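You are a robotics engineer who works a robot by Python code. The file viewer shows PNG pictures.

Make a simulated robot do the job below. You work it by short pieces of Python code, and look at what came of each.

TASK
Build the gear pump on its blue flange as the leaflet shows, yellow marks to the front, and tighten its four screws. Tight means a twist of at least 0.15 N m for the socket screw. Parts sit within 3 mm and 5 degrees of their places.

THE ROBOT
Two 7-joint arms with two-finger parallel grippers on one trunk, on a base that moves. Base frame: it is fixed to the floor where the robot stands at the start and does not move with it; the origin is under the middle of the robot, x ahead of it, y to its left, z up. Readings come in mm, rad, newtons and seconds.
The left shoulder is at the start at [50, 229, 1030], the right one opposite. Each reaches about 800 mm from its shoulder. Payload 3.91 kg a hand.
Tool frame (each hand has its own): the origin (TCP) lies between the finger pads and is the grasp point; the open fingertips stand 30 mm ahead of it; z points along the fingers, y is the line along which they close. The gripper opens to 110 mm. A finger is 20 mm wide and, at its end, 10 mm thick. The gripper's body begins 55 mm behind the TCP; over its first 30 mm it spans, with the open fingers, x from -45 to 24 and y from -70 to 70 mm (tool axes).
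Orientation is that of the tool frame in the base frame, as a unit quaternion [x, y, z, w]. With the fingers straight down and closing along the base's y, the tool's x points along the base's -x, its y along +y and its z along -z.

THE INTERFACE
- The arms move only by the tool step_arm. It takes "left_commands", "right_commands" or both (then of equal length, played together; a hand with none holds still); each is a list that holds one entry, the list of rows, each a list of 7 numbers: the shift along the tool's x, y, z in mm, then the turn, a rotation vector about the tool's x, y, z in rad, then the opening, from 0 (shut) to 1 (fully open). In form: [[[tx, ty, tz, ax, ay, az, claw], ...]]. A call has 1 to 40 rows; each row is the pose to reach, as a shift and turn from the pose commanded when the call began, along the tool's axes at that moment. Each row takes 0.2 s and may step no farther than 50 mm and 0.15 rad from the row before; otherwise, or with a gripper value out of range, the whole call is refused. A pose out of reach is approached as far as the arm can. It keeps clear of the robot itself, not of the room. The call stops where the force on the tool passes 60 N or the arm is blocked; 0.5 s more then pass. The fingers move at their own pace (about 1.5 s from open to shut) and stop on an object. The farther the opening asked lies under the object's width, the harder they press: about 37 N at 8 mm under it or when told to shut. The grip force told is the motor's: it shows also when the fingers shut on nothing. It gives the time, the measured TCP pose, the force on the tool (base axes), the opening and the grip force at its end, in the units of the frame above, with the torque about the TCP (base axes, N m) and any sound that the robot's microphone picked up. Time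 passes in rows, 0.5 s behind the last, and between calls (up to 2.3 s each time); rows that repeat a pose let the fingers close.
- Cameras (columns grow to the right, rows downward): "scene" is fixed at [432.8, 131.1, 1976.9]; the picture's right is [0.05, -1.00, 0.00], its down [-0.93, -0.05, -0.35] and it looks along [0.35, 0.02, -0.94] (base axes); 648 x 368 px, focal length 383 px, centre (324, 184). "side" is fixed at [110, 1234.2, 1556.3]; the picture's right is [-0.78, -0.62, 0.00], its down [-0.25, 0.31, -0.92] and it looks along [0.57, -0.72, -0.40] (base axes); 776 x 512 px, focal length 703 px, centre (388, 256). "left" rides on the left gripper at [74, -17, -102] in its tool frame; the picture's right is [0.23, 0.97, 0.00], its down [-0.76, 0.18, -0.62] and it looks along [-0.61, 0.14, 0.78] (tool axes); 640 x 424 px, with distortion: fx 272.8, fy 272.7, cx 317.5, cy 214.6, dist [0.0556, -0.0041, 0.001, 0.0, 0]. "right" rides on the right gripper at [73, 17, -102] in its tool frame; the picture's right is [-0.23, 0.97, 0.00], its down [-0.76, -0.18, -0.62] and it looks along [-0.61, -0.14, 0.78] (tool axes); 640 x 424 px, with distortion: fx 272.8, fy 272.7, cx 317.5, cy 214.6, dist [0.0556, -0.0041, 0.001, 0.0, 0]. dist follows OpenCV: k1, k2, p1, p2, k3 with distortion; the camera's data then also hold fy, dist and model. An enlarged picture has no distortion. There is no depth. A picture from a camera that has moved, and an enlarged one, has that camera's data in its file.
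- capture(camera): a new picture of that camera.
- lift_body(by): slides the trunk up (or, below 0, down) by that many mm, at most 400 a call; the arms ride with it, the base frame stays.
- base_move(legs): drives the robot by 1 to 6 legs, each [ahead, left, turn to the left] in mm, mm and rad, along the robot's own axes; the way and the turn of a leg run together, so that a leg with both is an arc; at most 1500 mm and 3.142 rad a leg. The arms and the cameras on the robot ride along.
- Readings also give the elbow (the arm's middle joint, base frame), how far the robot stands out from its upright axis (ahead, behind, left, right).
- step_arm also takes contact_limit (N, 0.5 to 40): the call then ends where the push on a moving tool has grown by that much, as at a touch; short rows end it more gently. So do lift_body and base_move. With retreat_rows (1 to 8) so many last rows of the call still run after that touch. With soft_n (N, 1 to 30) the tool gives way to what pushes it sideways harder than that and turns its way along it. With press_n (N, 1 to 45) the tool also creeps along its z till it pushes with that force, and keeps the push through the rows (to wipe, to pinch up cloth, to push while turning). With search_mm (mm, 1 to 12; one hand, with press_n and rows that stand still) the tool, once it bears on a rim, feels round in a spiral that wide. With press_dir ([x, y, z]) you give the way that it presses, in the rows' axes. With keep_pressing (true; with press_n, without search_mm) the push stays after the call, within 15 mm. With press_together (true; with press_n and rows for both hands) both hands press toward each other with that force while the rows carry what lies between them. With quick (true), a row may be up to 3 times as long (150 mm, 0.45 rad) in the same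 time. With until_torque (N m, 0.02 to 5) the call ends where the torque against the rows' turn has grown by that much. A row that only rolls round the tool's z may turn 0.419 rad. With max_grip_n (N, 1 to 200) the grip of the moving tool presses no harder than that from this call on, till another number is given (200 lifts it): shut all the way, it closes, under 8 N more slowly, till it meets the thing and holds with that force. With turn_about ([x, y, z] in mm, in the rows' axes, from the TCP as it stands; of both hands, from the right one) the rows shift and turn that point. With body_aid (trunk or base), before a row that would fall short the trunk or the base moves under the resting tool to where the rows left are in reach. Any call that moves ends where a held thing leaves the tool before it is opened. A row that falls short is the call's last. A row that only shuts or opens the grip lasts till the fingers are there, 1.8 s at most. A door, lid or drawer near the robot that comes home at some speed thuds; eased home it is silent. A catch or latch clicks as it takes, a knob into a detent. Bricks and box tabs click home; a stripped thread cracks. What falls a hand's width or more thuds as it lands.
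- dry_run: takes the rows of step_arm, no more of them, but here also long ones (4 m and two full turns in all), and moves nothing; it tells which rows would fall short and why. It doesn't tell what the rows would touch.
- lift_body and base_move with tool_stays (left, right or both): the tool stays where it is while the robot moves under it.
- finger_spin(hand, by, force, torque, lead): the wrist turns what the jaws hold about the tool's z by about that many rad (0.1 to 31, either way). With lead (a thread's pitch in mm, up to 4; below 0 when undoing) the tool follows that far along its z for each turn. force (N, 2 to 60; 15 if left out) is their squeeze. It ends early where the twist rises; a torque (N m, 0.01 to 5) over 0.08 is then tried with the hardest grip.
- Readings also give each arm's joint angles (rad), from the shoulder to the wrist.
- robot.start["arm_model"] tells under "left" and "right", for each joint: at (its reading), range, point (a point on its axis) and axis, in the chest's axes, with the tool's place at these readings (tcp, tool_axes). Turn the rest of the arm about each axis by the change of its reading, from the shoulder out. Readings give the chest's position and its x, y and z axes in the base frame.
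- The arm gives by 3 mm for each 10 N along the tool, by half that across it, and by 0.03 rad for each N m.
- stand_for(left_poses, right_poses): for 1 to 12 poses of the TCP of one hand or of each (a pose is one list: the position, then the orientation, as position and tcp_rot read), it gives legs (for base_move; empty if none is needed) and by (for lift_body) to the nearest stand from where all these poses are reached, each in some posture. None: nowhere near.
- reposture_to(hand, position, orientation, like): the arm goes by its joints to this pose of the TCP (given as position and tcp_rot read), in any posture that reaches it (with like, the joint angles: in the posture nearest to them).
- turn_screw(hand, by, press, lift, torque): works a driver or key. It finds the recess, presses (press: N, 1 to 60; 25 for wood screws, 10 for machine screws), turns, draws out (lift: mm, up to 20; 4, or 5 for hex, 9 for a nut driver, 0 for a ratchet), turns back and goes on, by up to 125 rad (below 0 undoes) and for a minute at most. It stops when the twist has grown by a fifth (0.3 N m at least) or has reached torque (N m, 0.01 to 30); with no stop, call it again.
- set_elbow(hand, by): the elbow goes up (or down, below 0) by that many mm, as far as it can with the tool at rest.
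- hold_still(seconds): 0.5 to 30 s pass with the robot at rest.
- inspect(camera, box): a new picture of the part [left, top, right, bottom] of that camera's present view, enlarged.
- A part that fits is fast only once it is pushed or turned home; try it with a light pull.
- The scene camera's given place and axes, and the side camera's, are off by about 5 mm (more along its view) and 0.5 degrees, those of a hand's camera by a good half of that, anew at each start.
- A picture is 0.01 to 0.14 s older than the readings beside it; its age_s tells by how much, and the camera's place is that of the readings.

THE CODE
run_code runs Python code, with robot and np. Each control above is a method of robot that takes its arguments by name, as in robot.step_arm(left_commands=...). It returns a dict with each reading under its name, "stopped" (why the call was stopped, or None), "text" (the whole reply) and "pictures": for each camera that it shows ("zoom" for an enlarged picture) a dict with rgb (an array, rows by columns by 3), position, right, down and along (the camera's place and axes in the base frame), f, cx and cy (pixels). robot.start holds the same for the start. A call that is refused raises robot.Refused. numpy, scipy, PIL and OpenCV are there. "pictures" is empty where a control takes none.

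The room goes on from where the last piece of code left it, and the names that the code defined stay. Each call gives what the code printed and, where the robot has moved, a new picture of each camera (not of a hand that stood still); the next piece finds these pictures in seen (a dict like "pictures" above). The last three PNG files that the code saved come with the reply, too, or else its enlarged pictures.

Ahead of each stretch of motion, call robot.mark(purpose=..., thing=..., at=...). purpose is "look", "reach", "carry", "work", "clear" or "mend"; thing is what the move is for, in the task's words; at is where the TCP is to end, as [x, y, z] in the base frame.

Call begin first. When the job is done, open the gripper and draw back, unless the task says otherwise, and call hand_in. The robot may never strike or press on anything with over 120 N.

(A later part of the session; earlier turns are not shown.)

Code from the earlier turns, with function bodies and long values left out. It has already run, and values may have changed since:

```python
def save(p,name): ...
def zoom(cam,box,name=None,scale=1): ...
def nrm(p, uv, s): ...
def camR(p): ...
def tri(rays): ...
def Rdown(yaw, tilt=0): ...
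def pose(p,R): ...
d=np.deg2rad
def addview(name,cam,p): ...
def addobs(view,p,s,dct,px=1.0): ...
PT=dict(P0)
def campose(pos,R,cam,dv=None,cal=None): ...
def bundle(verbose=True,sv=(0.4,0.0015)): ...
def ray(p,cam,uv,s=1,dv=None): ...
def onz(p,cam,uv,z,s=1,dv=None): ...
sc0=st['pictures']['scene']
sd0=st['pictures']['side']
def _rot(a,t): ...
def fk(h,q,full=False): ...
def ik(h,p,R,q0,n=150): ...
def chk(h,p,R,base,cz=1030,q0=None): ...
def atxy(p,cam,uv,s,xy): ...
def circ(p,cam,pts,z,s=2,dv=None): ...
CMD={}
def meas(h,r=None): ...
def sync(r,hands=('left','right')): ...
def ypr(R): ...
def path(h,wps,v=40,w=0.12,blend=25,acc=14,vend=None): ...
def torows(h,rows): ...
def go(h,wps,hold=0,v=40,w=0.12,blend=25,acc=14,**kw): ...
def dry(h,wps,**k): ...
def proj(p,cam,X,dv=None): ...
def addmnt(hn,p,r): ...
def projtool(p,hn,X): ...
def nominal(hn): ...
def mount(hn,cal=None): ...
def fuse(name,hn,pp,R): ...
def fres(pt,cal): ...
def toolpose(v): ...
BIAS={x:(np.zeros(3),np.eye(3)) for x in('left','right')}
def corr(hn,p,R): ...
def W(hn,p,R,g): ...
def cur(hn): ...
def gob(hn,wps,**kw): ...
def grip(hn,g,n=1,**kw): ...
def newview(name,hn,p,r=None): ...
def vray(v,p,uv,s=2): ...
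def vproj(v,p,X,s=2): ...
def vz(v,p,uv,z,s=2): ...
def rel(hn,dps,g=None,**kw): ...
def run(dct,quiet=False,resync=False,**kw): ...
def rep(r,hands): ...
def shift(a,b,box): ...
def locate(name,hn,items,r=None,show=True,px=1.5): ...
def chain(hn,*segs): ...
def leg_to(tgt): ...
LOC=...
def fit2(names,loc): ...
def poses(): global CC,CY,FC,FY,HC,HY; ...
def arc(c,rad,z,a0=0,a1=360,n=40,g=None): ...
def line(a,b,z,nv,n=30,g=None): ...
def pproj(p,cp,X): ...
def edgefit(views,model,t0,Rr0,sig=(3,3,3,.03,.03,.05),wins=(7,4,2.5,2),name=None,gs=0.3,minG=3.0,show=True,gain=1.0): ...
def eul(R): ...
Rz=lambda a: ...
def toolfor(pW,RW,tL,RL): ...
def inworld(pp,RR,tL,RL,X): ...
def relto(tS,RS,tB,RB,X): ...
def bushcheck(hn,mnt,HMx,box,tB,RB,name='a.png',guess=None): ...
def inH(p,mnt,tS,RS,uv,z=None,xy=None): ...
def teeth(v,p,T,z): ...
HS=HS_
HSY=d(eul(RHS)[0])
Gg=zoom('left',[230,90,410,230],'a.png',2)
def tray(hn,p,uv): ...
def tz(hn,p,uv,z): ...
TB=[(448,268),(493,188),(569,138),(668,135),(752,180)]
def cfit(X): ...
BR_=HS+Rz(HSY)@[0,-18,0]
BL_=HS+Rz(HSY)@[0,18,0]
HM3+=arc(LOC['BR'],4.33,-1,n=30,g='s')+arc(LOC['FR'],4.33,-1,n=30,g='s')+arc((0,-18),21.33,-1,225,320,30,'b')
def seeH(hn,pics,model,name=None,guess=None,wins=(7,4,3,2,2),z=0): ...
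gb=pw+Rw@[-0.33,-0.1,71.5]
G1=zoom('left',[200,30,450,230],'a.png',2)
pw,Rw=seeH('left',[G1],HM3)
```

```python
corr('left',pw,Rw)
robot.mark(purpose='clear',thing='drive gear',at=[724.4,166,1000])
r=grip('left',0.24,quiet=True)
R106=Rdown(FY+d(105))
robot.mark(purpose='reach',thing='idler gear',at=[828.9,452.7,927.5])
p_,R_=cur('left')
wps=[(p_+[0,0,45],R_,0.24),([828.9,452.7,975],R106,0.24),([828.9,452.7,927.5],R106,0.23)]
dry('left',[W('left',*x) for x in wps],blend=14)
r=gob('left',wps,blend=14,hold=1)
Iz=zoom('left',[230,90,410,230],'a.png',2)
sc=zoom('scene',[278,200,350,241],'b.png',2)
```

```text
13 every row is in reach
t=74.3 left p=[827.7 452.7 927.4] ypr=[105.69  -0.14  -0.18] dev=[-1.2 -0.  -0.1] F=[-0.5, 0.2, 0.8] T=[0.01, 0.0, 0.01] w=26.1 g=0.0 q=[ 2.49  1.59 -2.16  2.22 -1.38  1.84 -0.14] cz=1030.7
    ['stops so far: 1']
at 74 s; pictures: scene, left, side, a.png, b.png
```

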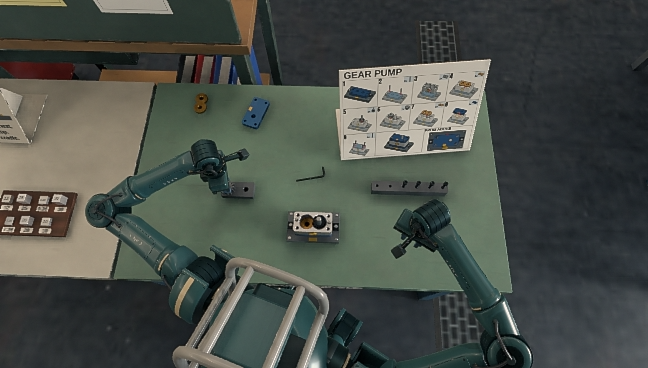

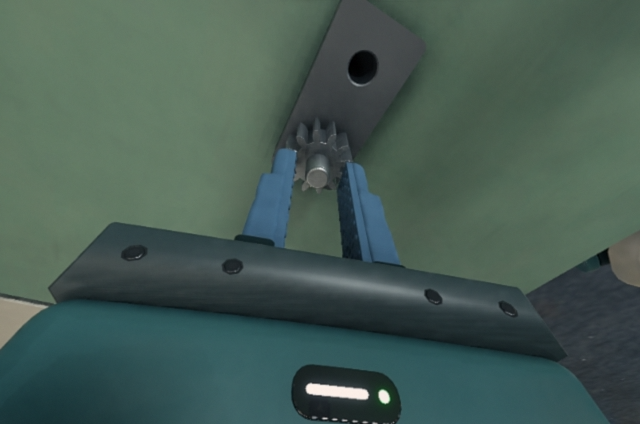

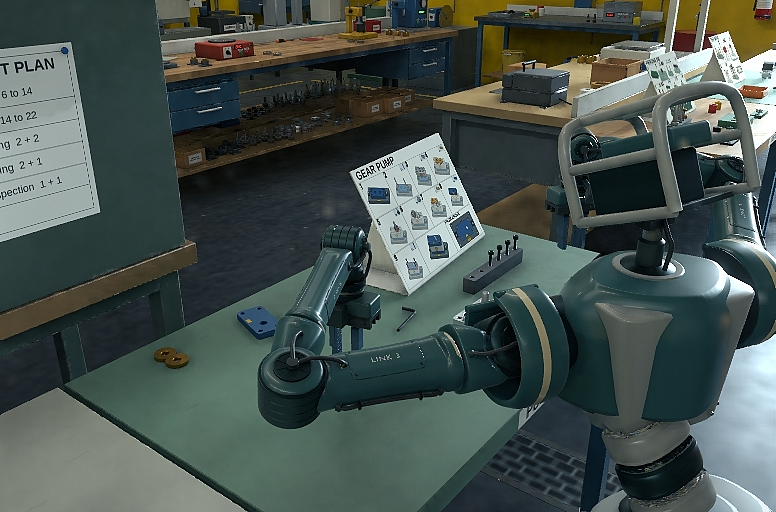

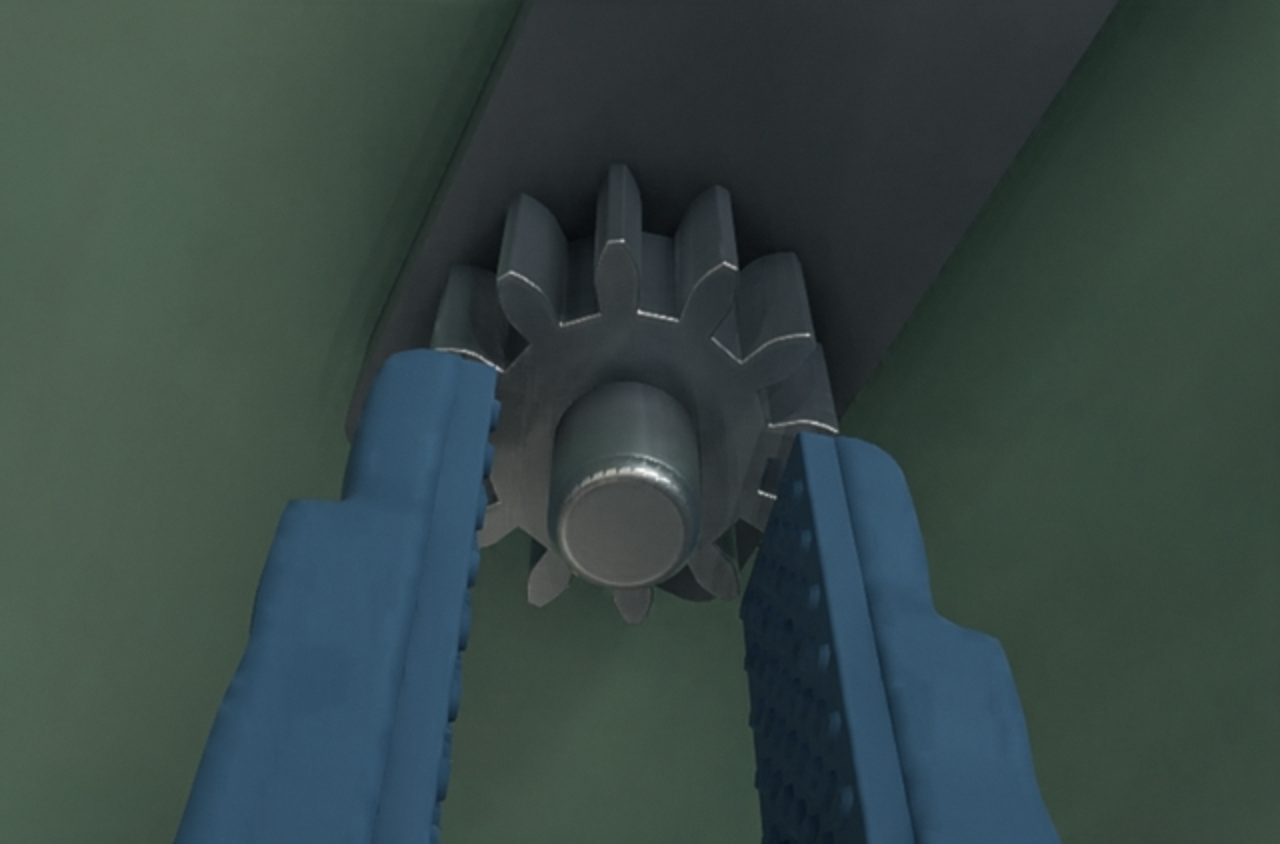

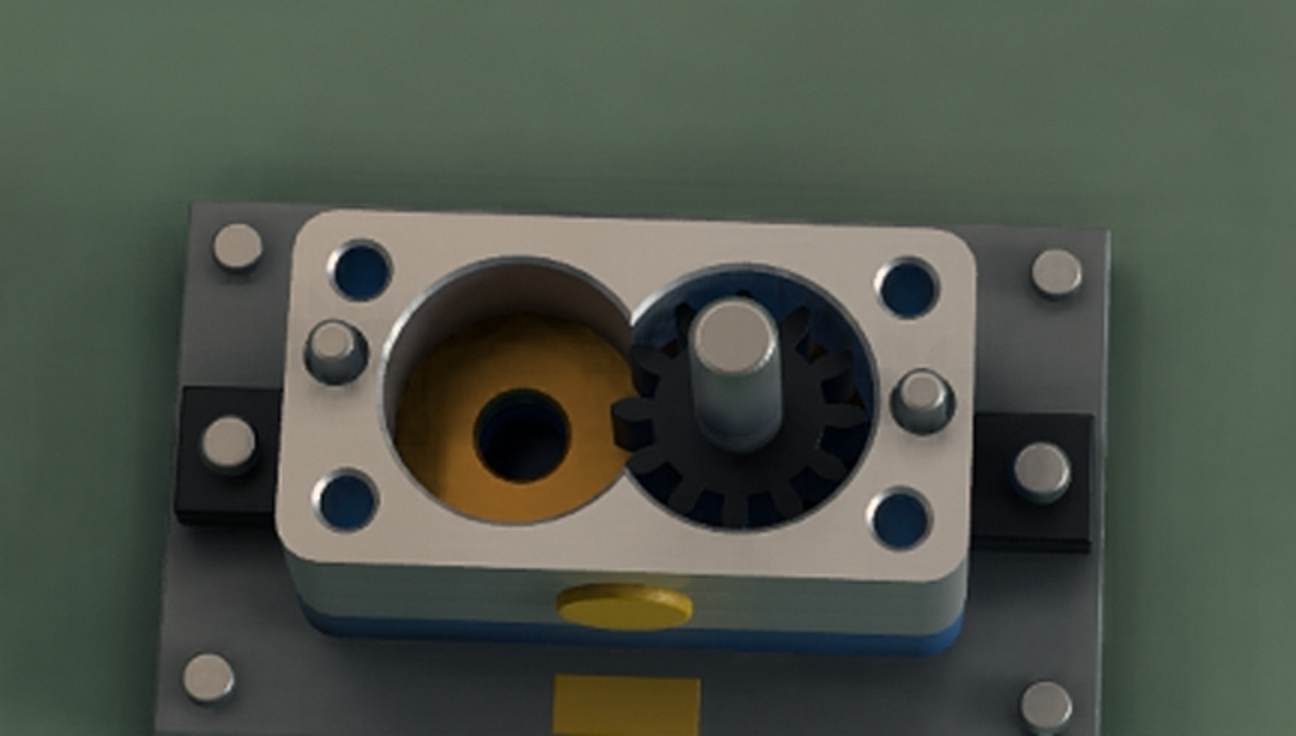

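```python
a=vz('scene',sc,(611,409),908);b=vz('scene',sc,(867,416),908);print('drive teeth line',np.rad2deg(np.arctan2(*(a-b)[[1,0]])),(a+b)/2,np.linalg.norm(a-b))
pp,RR=locate('L8','left',[(Iz,{'idl':(624,531)})],px=2.5);corr('left',pp,RR)
off=RR.T@(PT['idl']-pp);print(off)
dl=RR@np.r_[off[:2],0]*0.8
p_,R_=CMD['left']
r=run({'left':[(p_+dl,R_,0.17),(p_+dl,R_,0.0)]})
Ig=zoom('left',[250,105,390,210],'a.png',2);rIg=r
```

```text
drive teeth line 91.43089155711895 [724.129 166.57  908.   ] 41.224229520330105
L8 tool [828.47 452.94 927.68] [105.71  -0.11  -0.19] dv [-0.06  0.35  0.2 ] [0. 0. 0.] res px {'idl': [-0.2, 0.6]}
[ 0.391 -0.312 22.181]
t=75.2 left p=[827.7 452.7 927.5] ypr=[105.69  -0.14  -0.18] dev=[-1.1 -0.  -0.2] F=[0.2, 0.0, -0.2] T=[-0.01, 0.02, -0.01] w=13.2 g=37.3 q=[ 2.49  1.59 -2.16  2.22 -1.38  1.84 -0.14] cz=1030.7
    ['stops so far: 1']
at 75 s; pictures: scene, left, side, a.png
```

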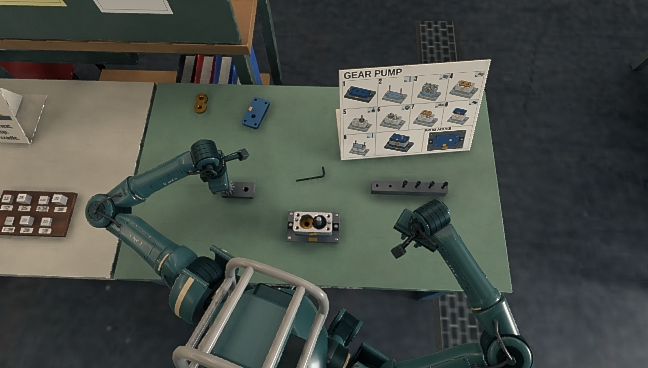

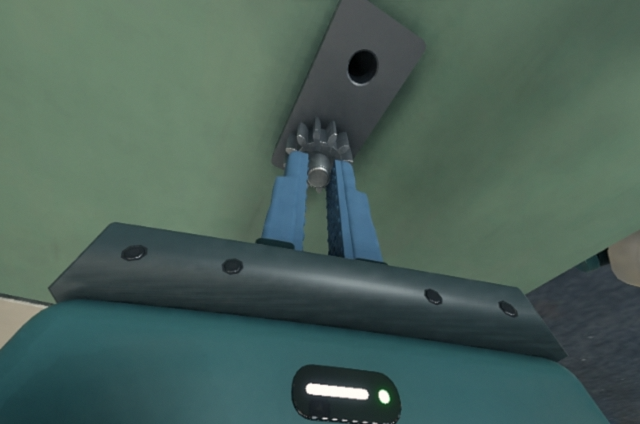

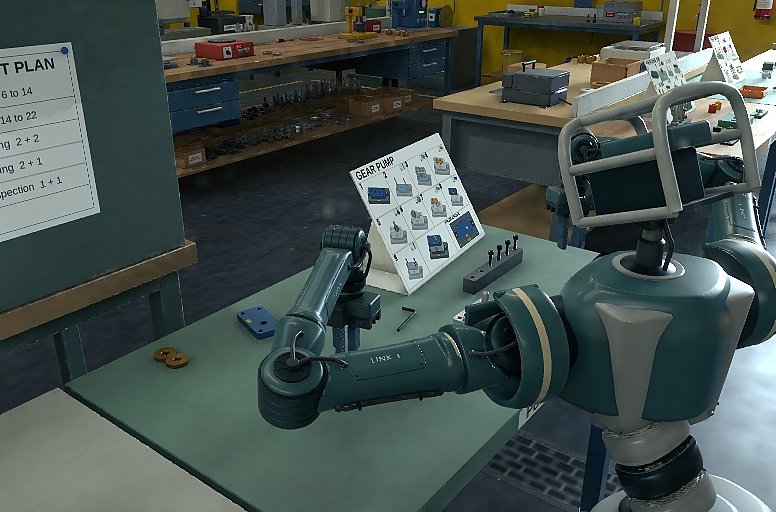

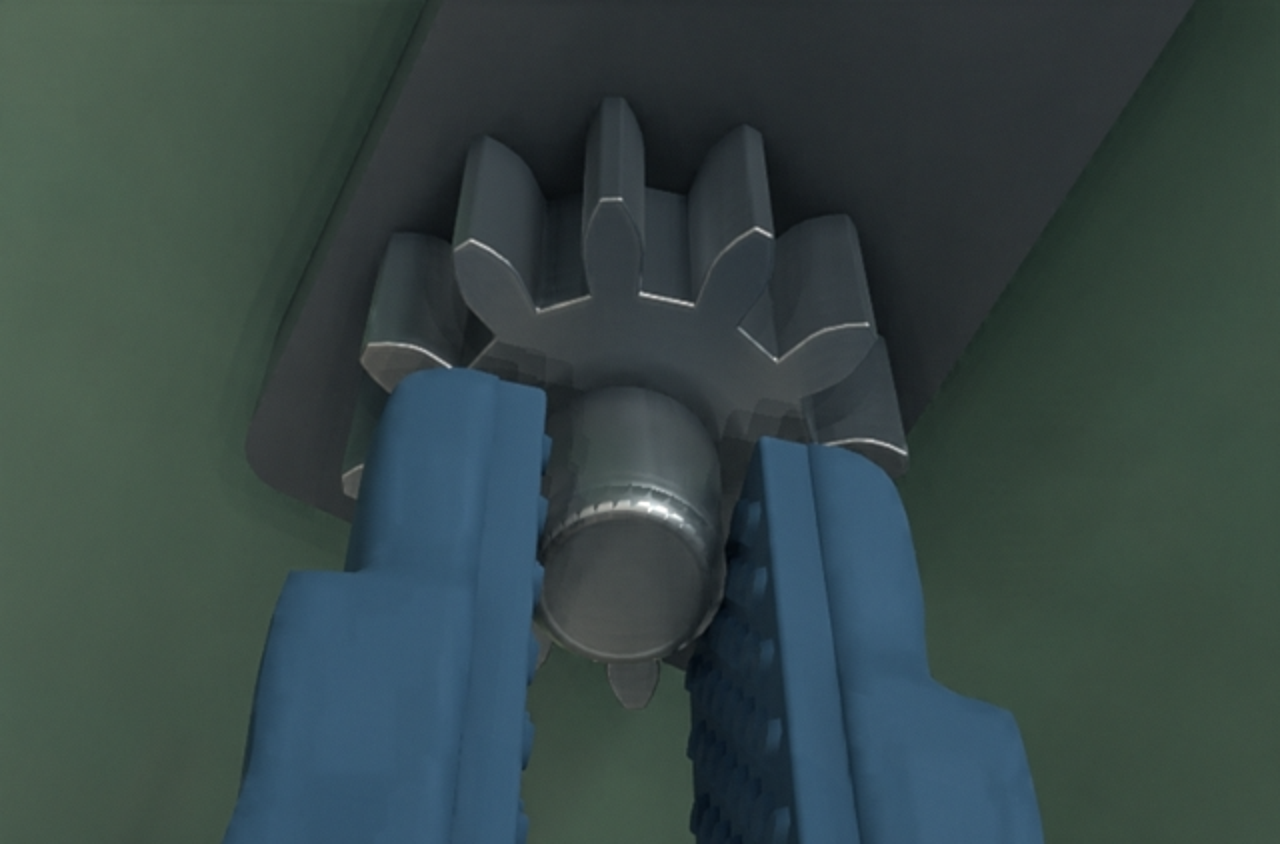

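```python
TT=[(343,484),(364,353),(462,245),(610,199),(764,232),(871,331),(906,462),(634,708)]
X=np.array([tz('left',Ig,u,38.4) for u in TT]);c,rad=cfit(X);a=np.arctan2(X[:,1]-c[1],X[:,0]-c[0]);print(c,rad,np.rad2deg(a).round(1),tz('left',Ig,(624,588),22.2))
ph=np.angle(-np.exp(12j*a).mean())/12;print('gap angle in tool',np.rad2deg(ph))
cI=np.r_[c,0]
# tool z points down, so a tool angle ph is -ph about the base's z
yawI=HSY+np.pi/2+ph-d(0.1);RI=Rdown(yawI);print(np.rad2deg(yawI))
robot.mark(purpose='carry',thing='idler gear',at=[float(BL_[0]),float(BL_[1]),946.3])
p_,R_=cur('left');q=BL_-RI@cI
zh=916.4+5+58.2
rows=chain('left',([(p_+[0,0,22],R_,0)],dict(v=10,acc=6)),([(p_+[0,0,48],R_,0),([780,335,1008],RI,0),([q[0],q[1],1008],RI,0),([q[0],q[1],zh],RI,0)],dict(blend=12,v=34,acc=11)))
print(robot.dry_run(left_commands=[torows('left',rows)])['text'])
r=run({'left':rows+[rows[-1]]*2})
G1=zoom('left',[200,0,450,220],'a.png',2)
G2=zoom('left',[250,105,390,210],'b.png',2)
```

```text
[ 0.54 -0.05] 20.53 [-105.3  -75.6  -45.4  -15.5   14.6   44.4   74.4  164.8] [ 0.595  0.01  22.2  ]
gap angle in tool -0.4573624422498006
90.62263755775021
every row is in reach
t=79.3 left p=[724.2 201.7 978.5] ypr=[90.65  0.08 -0.08] dev=[ 0.5 -0.8 -1.1] F=[-0.1, -0.3, -1.7] T=[-0.01, 0.03, 0.02] w=13.1 g=37.4 q=[ 2.37  0.61 -1.94  2.11 -0.96  1.38  0.25] cz=1032.4
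    ['stops so far: 1']
at 79 s; pictures: scene, left, side, a.png, b.png
```

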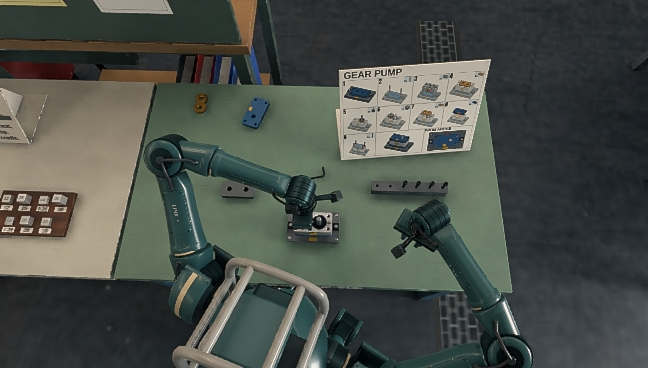

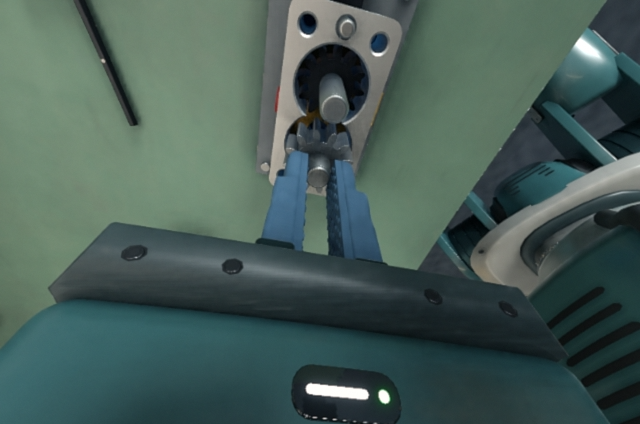

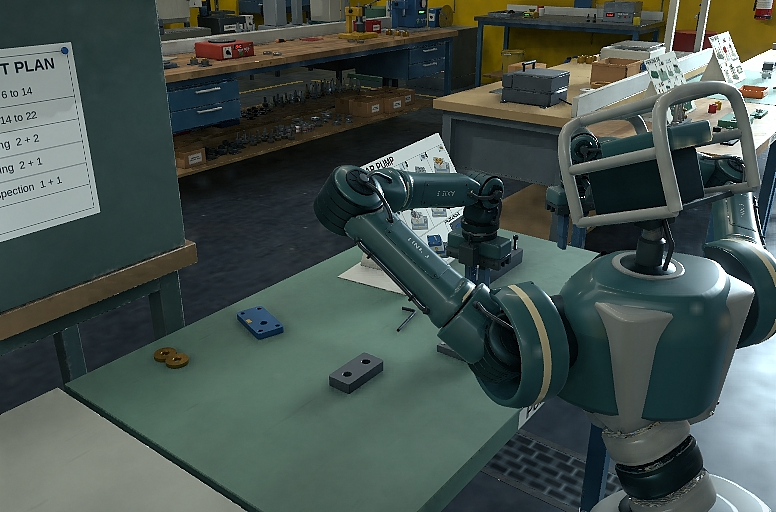

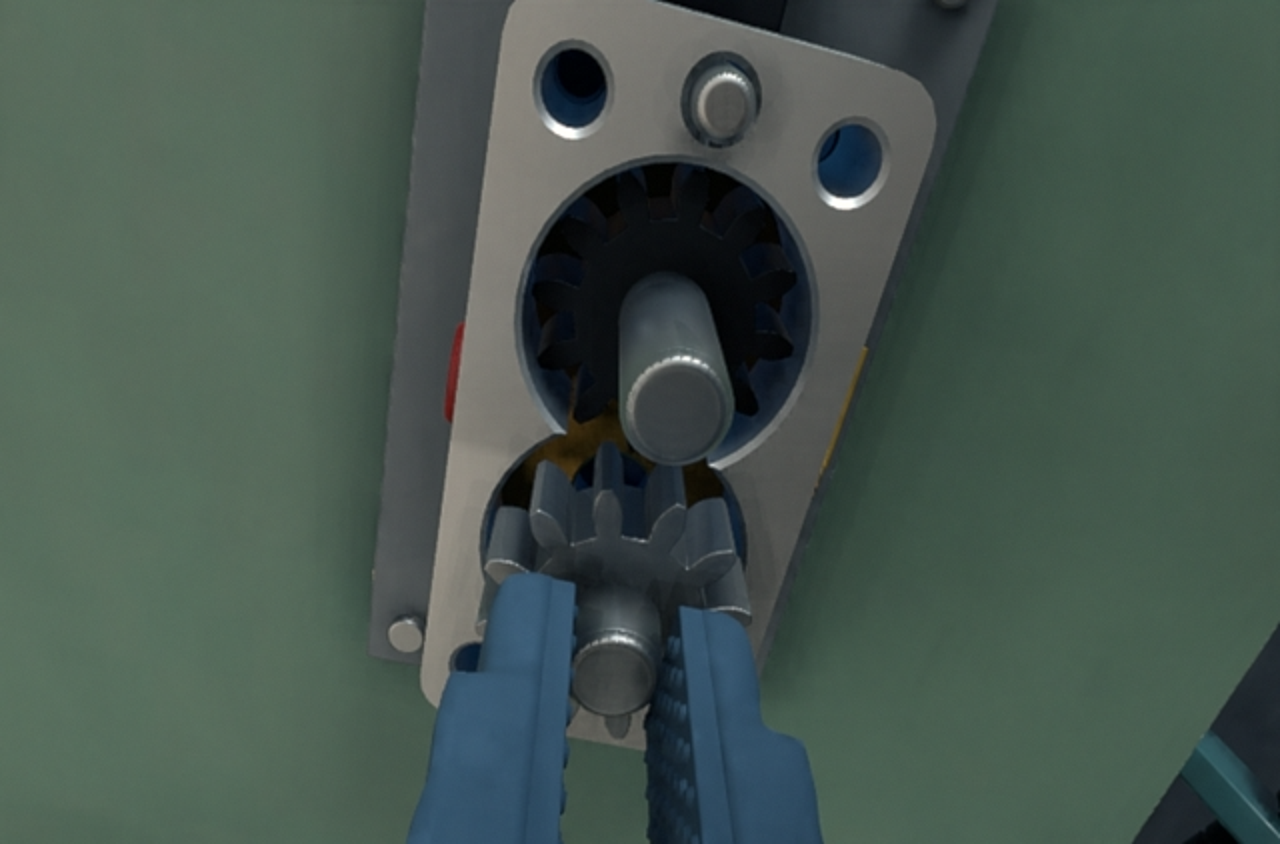

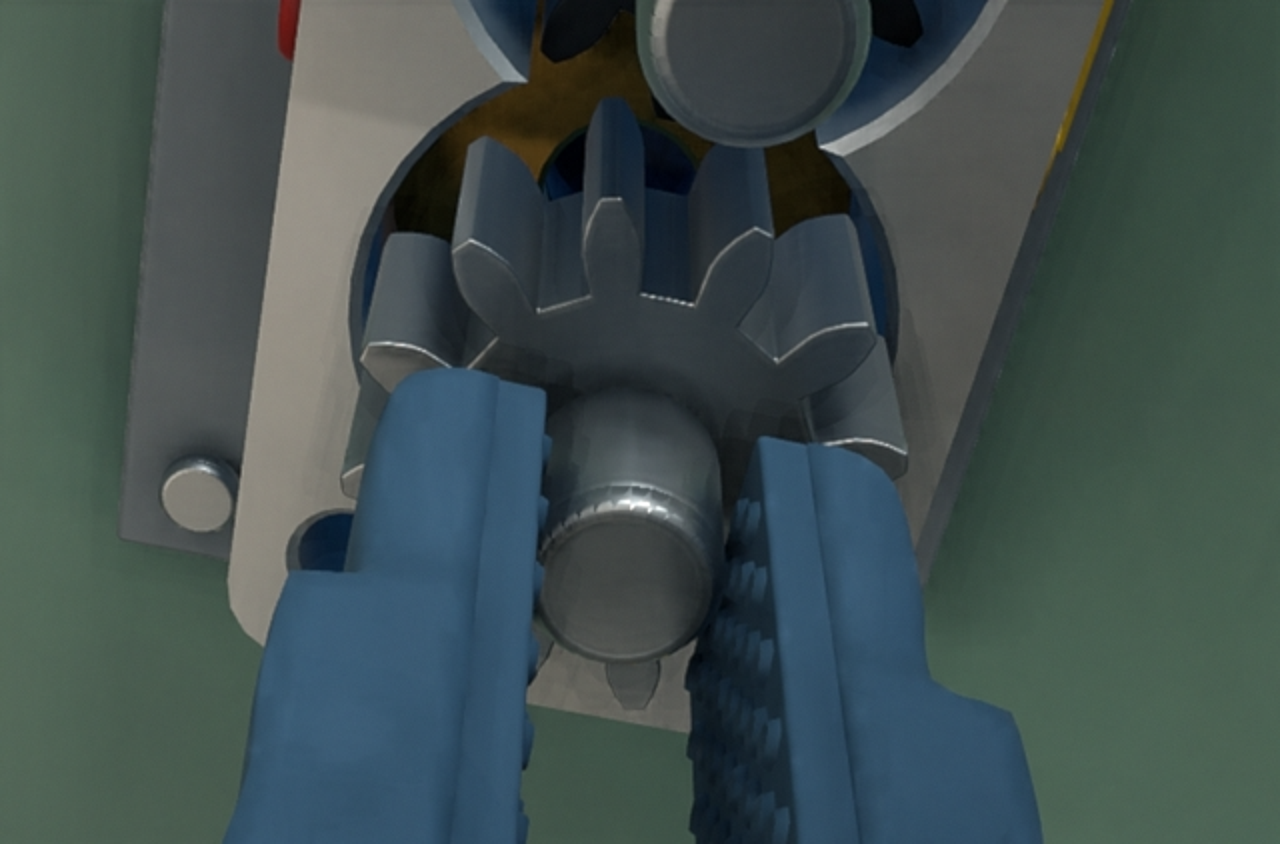

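```python
HM4=line((29,-44),(29,40),0,(1,0),60,'w')+line((-29,-46),(-29,20),0,(-1,0),50,'w')+line((0,-55),(-20,-55),0,(0,-1),20,'l')+line((-6,55),(4,55),0,(0,1),10,'l')
HM4+=arc(LOC['BR'],4.33,-1,n=30,g='s')+arc(LOC['FR'],4.33,-1,n=30,g='s')+arc((0,-18),21.33,-1,150,390,50,'b')
pw,Rw=seeH('left',[G1],HM4,'f')
gb=pw+Rw@(cI+[0,0,58.2]);e=gb-BL_;print('gear bottom - bore',e)
def wray(hn,pw,Rw,p,uv):
    o,dd=tray(hn,p,uv);return pw+Rw@o,Rw@dd
def wz(hn,pw,Rw,p,uv,z):
    o,dd=wray(hn,pw,Rw,p,uv);return o+dd*(z-o[2])/dd[2]
X=np.array([wz('left',pw,Rw,G1,u,907.9) for u in[(533,291),(538,359),(583,420),(751,413),(793,348),(795,279)]]);c,rad=cfit(X)
a=np.arctan2(X[:,1]-BR_[1],X[:,0]-BR_[0]);print(c,rad,BR_,np.rad2deg(a-HSY).round(1))
print('idler gap vs axis',ypr(Rw)[0]-np.rad2deg(ph+HSY)-90, 'drive top',wz('left',pw,Rw,G1,(678,412),952))
```

```text
edges 241 median px 0.05 inl 0.97 {'b': -0.07, 'l': 0.15, 's': -0.04, 'w': 0.03}
tool by housing [723.53 202.48 978.73] [90.75 -0.01 -0.05] reading [724.2 201.7 978.5]
gear bottom - bore [-0.086  0.002  4.131]
[724.37 165.95] 20.32 [724.462 165.954 916.401] [   2.1   29.9   63.3  147.6 -180.  -152.3]
idler gap vs axis 0.028643367449191715 drive top [724.168 166.255 952.   ]
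at 79 s; pictures: f0.png
```

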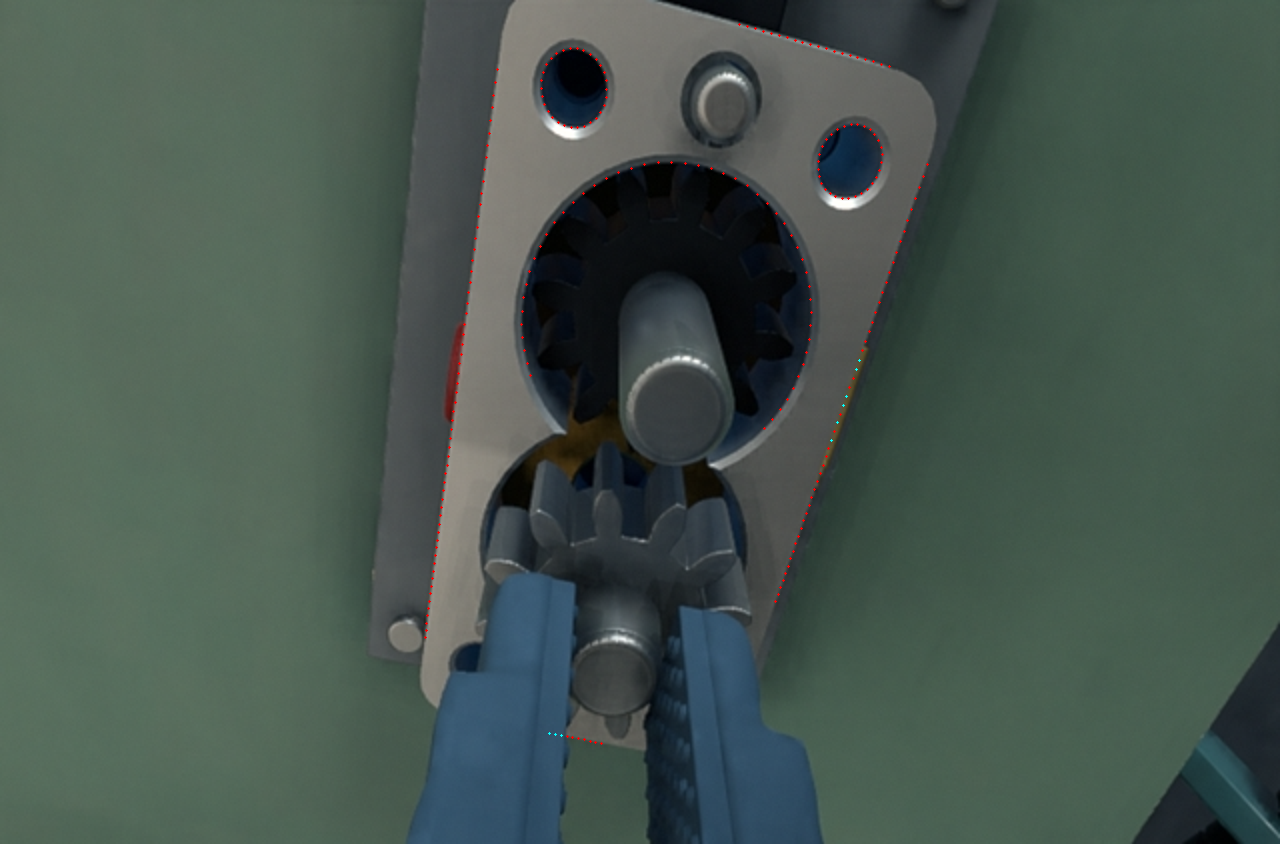

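```python
corr('left',pw,Rw)
r=rel('left',[[0.05,0,-34]],v=3.5,acc=2.5,contact_limit=6)
G1=zoom('left',[200,0,450,220],'a.png',2)
pw,Rw=seeH('left',[G1],HM4)
print('idler top face z',(pw+Rw@(cI+[0,0,38.4])).round(2),BL_)
G2=zoom('left',[250,105,390,210],'b.png',2)
```

```text
t=81.8 left p=[722.1 204.  946.3] ypr=[90.65  0.16 -0.16] dev=[-1.5  1.5  1.6] F=[-0.1, -0.2, 1.8] T=[0.13, -0.03, 0.02] w=13.1 g=37.1 q=[ 2.31  0.61 -1.98  2.16 -1.04  1.31  0.29] cz=1032.4
    ['stops so far: 1']
edges 240 median px 0.01 inl 1.0 {'b': -0.04, 'l': 0.11, 's': -0.02, 'w': 0.01}
tool by housing [723.3  203.41 945.99] [90.74  0.19 -0.11] reading [722.1 204.  946.3]
idler top face z [723.43 202.74 907.59] [723.721 201.947 916.401]
at 82 s; pictures: scene, left, side, a.png, b.png
```

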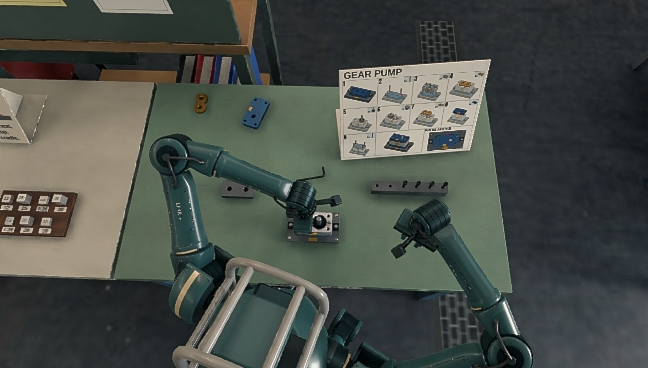

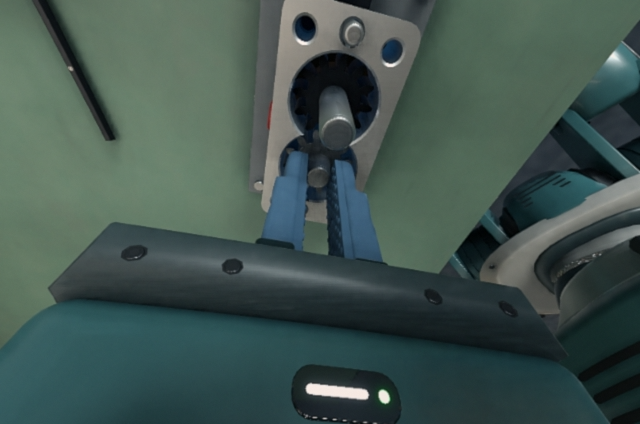

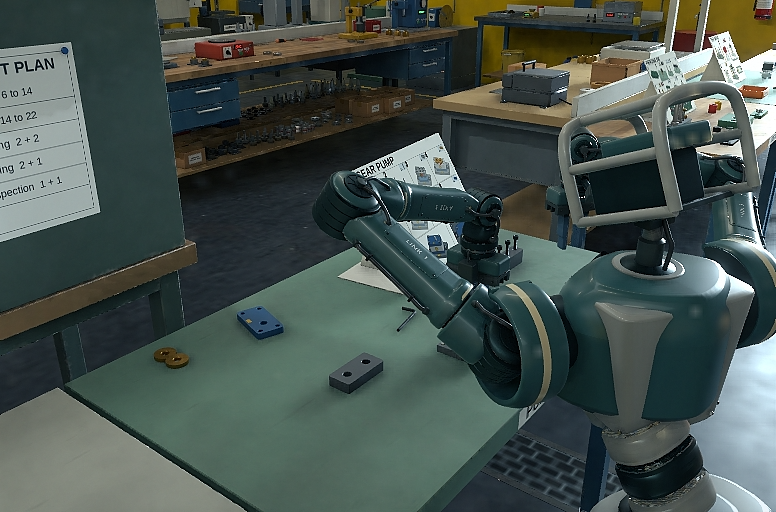

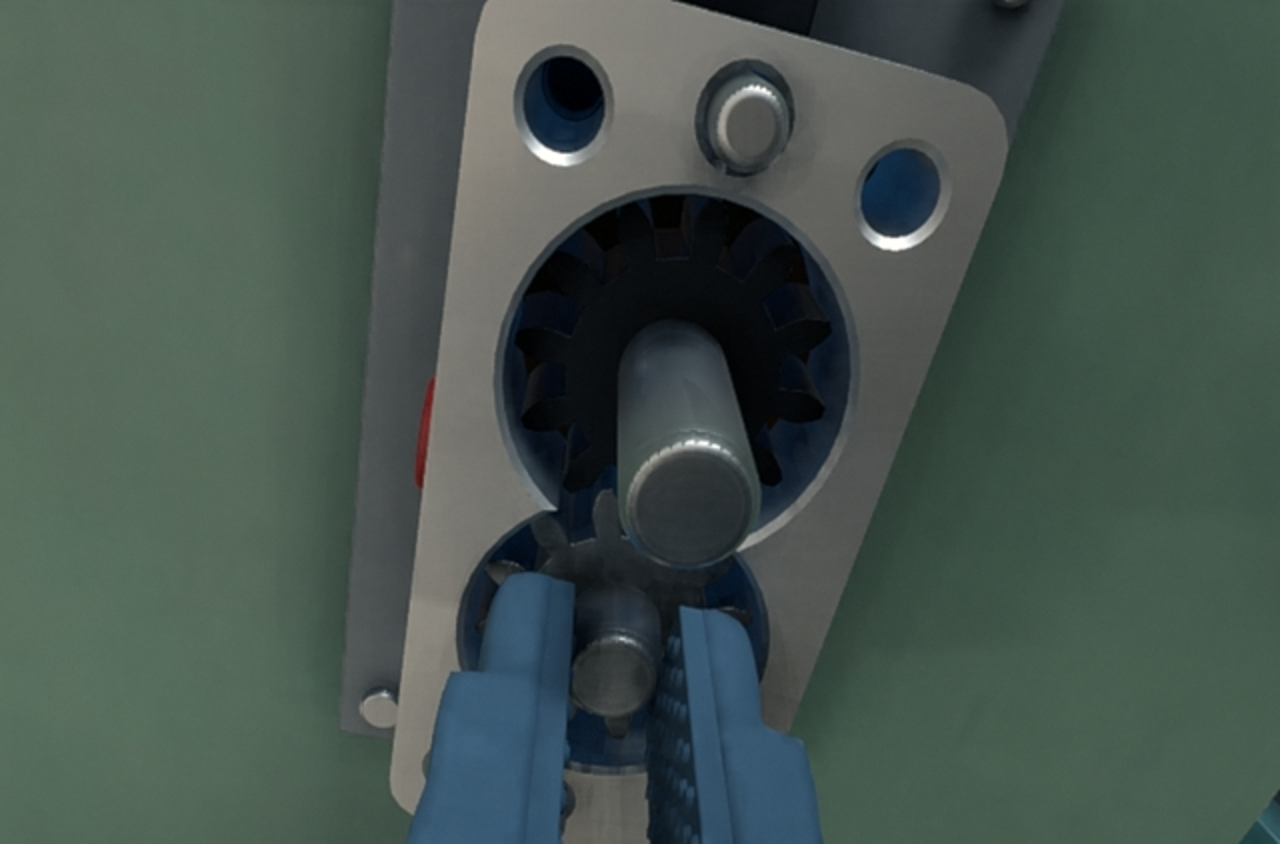

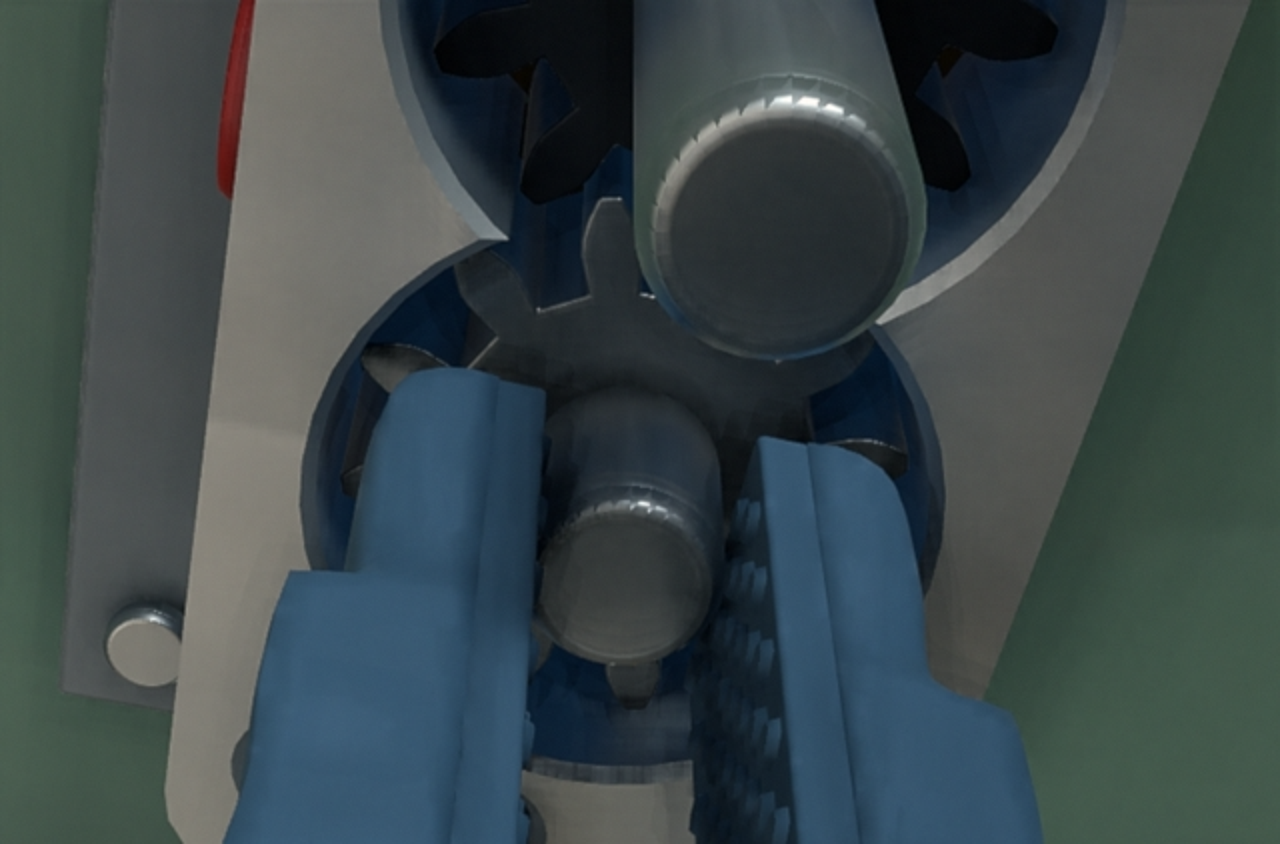

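```python
corr('left',pw,Rw);CMD['left']=(CMD['left'][0],CMD['left'][1]);BIAS['left']=(BIAS['left'][0]-[0,0,1.3],BIAS['left'][1])
robot.mark(purpose='clear',thing='idler gear',at=[735,235,1010])
p_,R_=CMD['left']
r=run({'left':[(p_+[0,0,1.4],R_,0.0),(p_+[0,0,1.4],R_,0.15)]},quiet=True)
p_,R_=cur('left')
r=gob('left',[(p_+[0,0,8],R_,0.15),(p_+[0,4,45],R_,0.3),([745,240,1010],Rdown(d(100)),0.45)],blend=8,acc=8,v=25)
G1=zoom('left',[230,0,430,150],'a.png',2)
print('ledge',tri([ray(sc0,'scene',(250,44)),ray(sd0,'side',(196,243))]))
B2c=(PT['b2a']+PT['b2b'])/2;dd=PT['b2a']-PT['b2b'];B2Y=np.arctan2(dd[1],dd[0]);print(B2c,np.rad2deg(B2Y))
ST3=(368,385,d(-42))
for pp_,y in [([1141.5,600,884],181.6),([1141.5,600,925],181.6),([1111,405,883],-17),([1111,405,930],-17),([724,184,1000],91),([724,184,946],91)]:
    print(pp_,y,chk('left',pp_,Rdown(d(y)),ST3,q0=[2,.8,-1.8,1.2,-1.3,1.6,0 if y>50 else -2.5]))
```

```text
t=84.9 left p=[ 745.7  239.1 1011.4] ypr=[99.82  0.09 -0.07] dev=[ 0.7 -0.9  1.4] F=[-1.0, -0.3, 0.4] T=[-0.03, -0.03, -0.02] w=49.7 g=0.0 q=[ 2.46  0.74 -1.97  2.09 -0.91  1.49  0.29] cz=1032.9
    ['stops so far: 1']
ledge (array([1279.894,  418.968,  993.428]), [np.float64(1.0688802632685475), np.float64(1.0688802632686139)])
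[1141.523  599.914  857.596] 1.654646306193629
[1141.5, 600, 884] 181.6 (array([ 1.71,  1.19, -1.62,  0.66, -1.6 ,  1.66,  0.23]), np.float64(0.0), np.float64(0.0), array([ 845.,  641., 1048.]))
[1141.5, 600, 925] 181.6 (array([ 1.84,  1.15, -1.68,  0.6 , -1.62,  1.74,  0.2 ]), np.float64(0.0), np.float64(0.0), array([ 847.,  632., 1066.]))
[1111, 405, 883] -17 (array([ 1.7 ,  0.97, -1.66,  0.9 , -1.52,  1.63, -2.77]), np.float64(0.0), np.float64(0.0), array([ 864.,  575., 1054.]))
[1111, 405, 930] -17 (array([ 1.82,  0.93, -1.71,  0.85, -1.5 ,  1.71, -2.79]), np.float64(0.0), np.float64(0.0), array([ 862.,  568., 1076.]))
[724, 184, 1000] 91 (array([ 2.14,  0.53, -1.73,  1.81, -1.07,  1.59,  0.43]), np.float64(0.0), np.float64(0.0), array([ 827.,  466., 1176.]))
[724, 184, 946] 91 (array([ 2.01,  0.54, -1.74,  1.89, -1.2 ,  1.52,  0.48]), np.float64(0.0), np.float64(0.0), array([ 841.,  461., 1144.]))
at 85 s; pictures: scene, left, side, a.png
```

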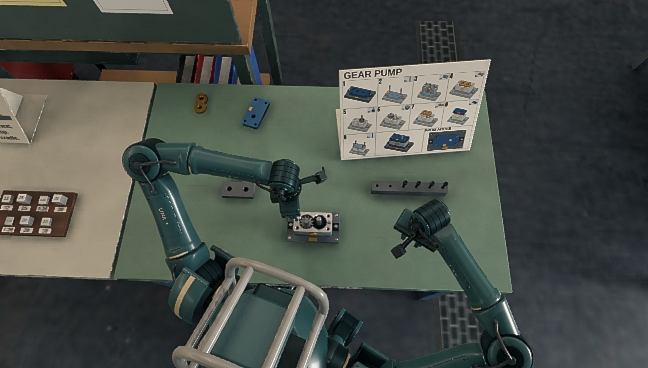

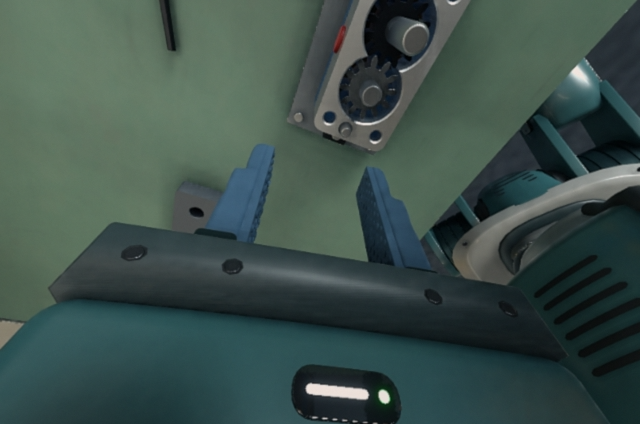

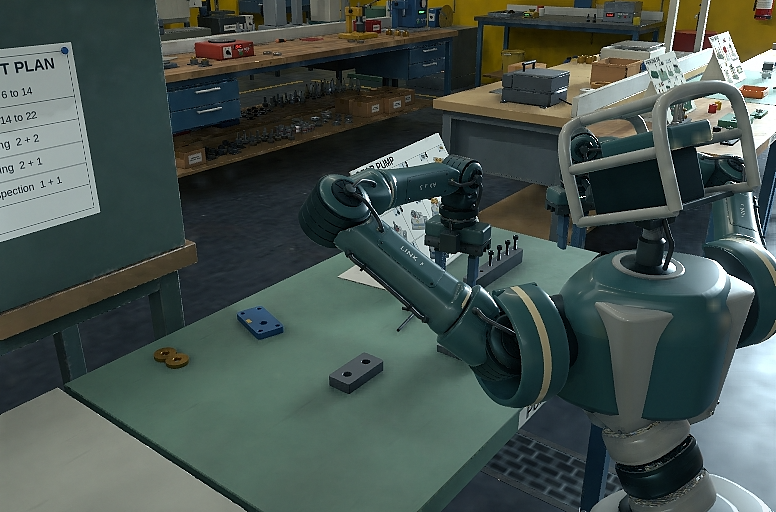

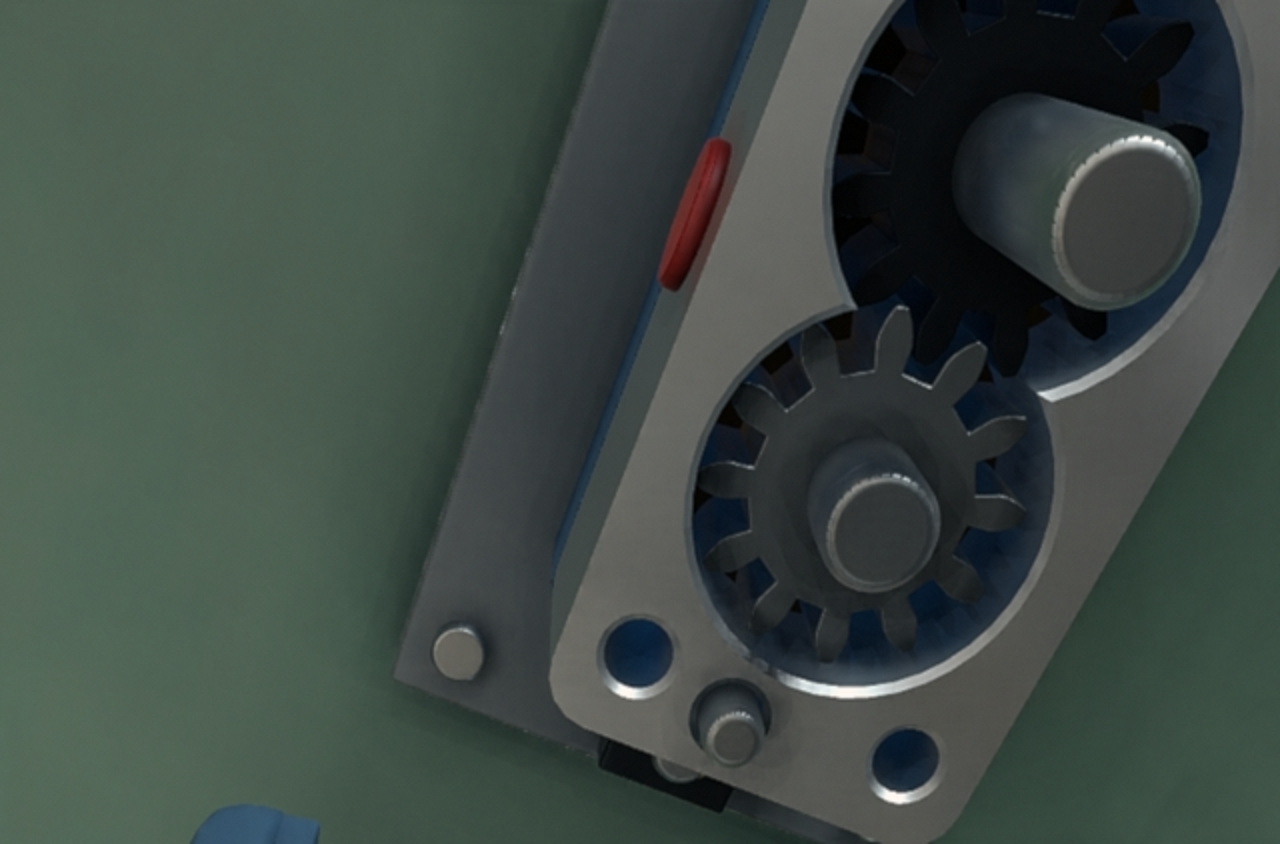

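```python
lg=leg_to(ST3);print(lg)
robot.mark(purpose='reach',thing='upper bush plate',at=[1141.5,599.9,884])
r=robot.base_move(legs=[lg]);sync(r)
for x in BIAS: BIAS[x]=(np.zeros(3),np.eye(3))
rep(r,['left','right']);print(r['chest position'],r['chest axes'],r['stopped'])
for y in (B2Y,B2Y+np.pi):
    ym=(d(ypr(CMD['left'][1])[0])+y)/2
    dry('left',[([900,440,1005],Rdown(ym),0.48),([1110,585,940],Rdown(y),0.48),([B2c[0],B2c[1],905],Rdown(y),0.48),([B2c[0],B2c[1],883],Rdown(y),0.48)],blend=12)
```

```text
[-78.4743213856779, 91.34236153473117, -0.23660454144900728]
t=90.3 left p=[ 719.9  270.  1010. ] ypr=[87.89  0.    0.  ] dev=[0. 0. 0.] F=[0.3, -0.4, 0.5] T=[-0.02, 0.01, -0.03] w=49.7 g=0.1 q=[ 2.45  0.74 -1.97  2.09 -0.91  1.49  0.29] cz=1031.0
t=90.3 right p=[ 579.6  -27.1 1011.7] ypr=[-41.84   0.07  -0.15] dev=[0. 0. 0.] F=[0.2, -0.3, 0.0] T=[-0.01, -0.01, 0.01] w=27.8 g=0.0 q=[ 2.02  0.72 -1.6   1.79 -1.18  1.76 -2.  ] cz=1031.0
    ['stops so far: 2', "stopped in leg 1: the robot was blocked (the scanner: something stands in the base's way); the commanded pose is now the measured one"]
[366.6, 370.1, 1031.0] [[0.7634, -0.6459, 0.0], [0.6459, 0.7634, 0.0], [0.0, 0.0, 1.0]] stopped in leg 1: the robot was blocked (the scanner: something stands in the base's way); the commanded pose is now the measured one
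18 every row is in reach
18 every row is in reach
at 90 s; pictures: scene, right, left, side
```

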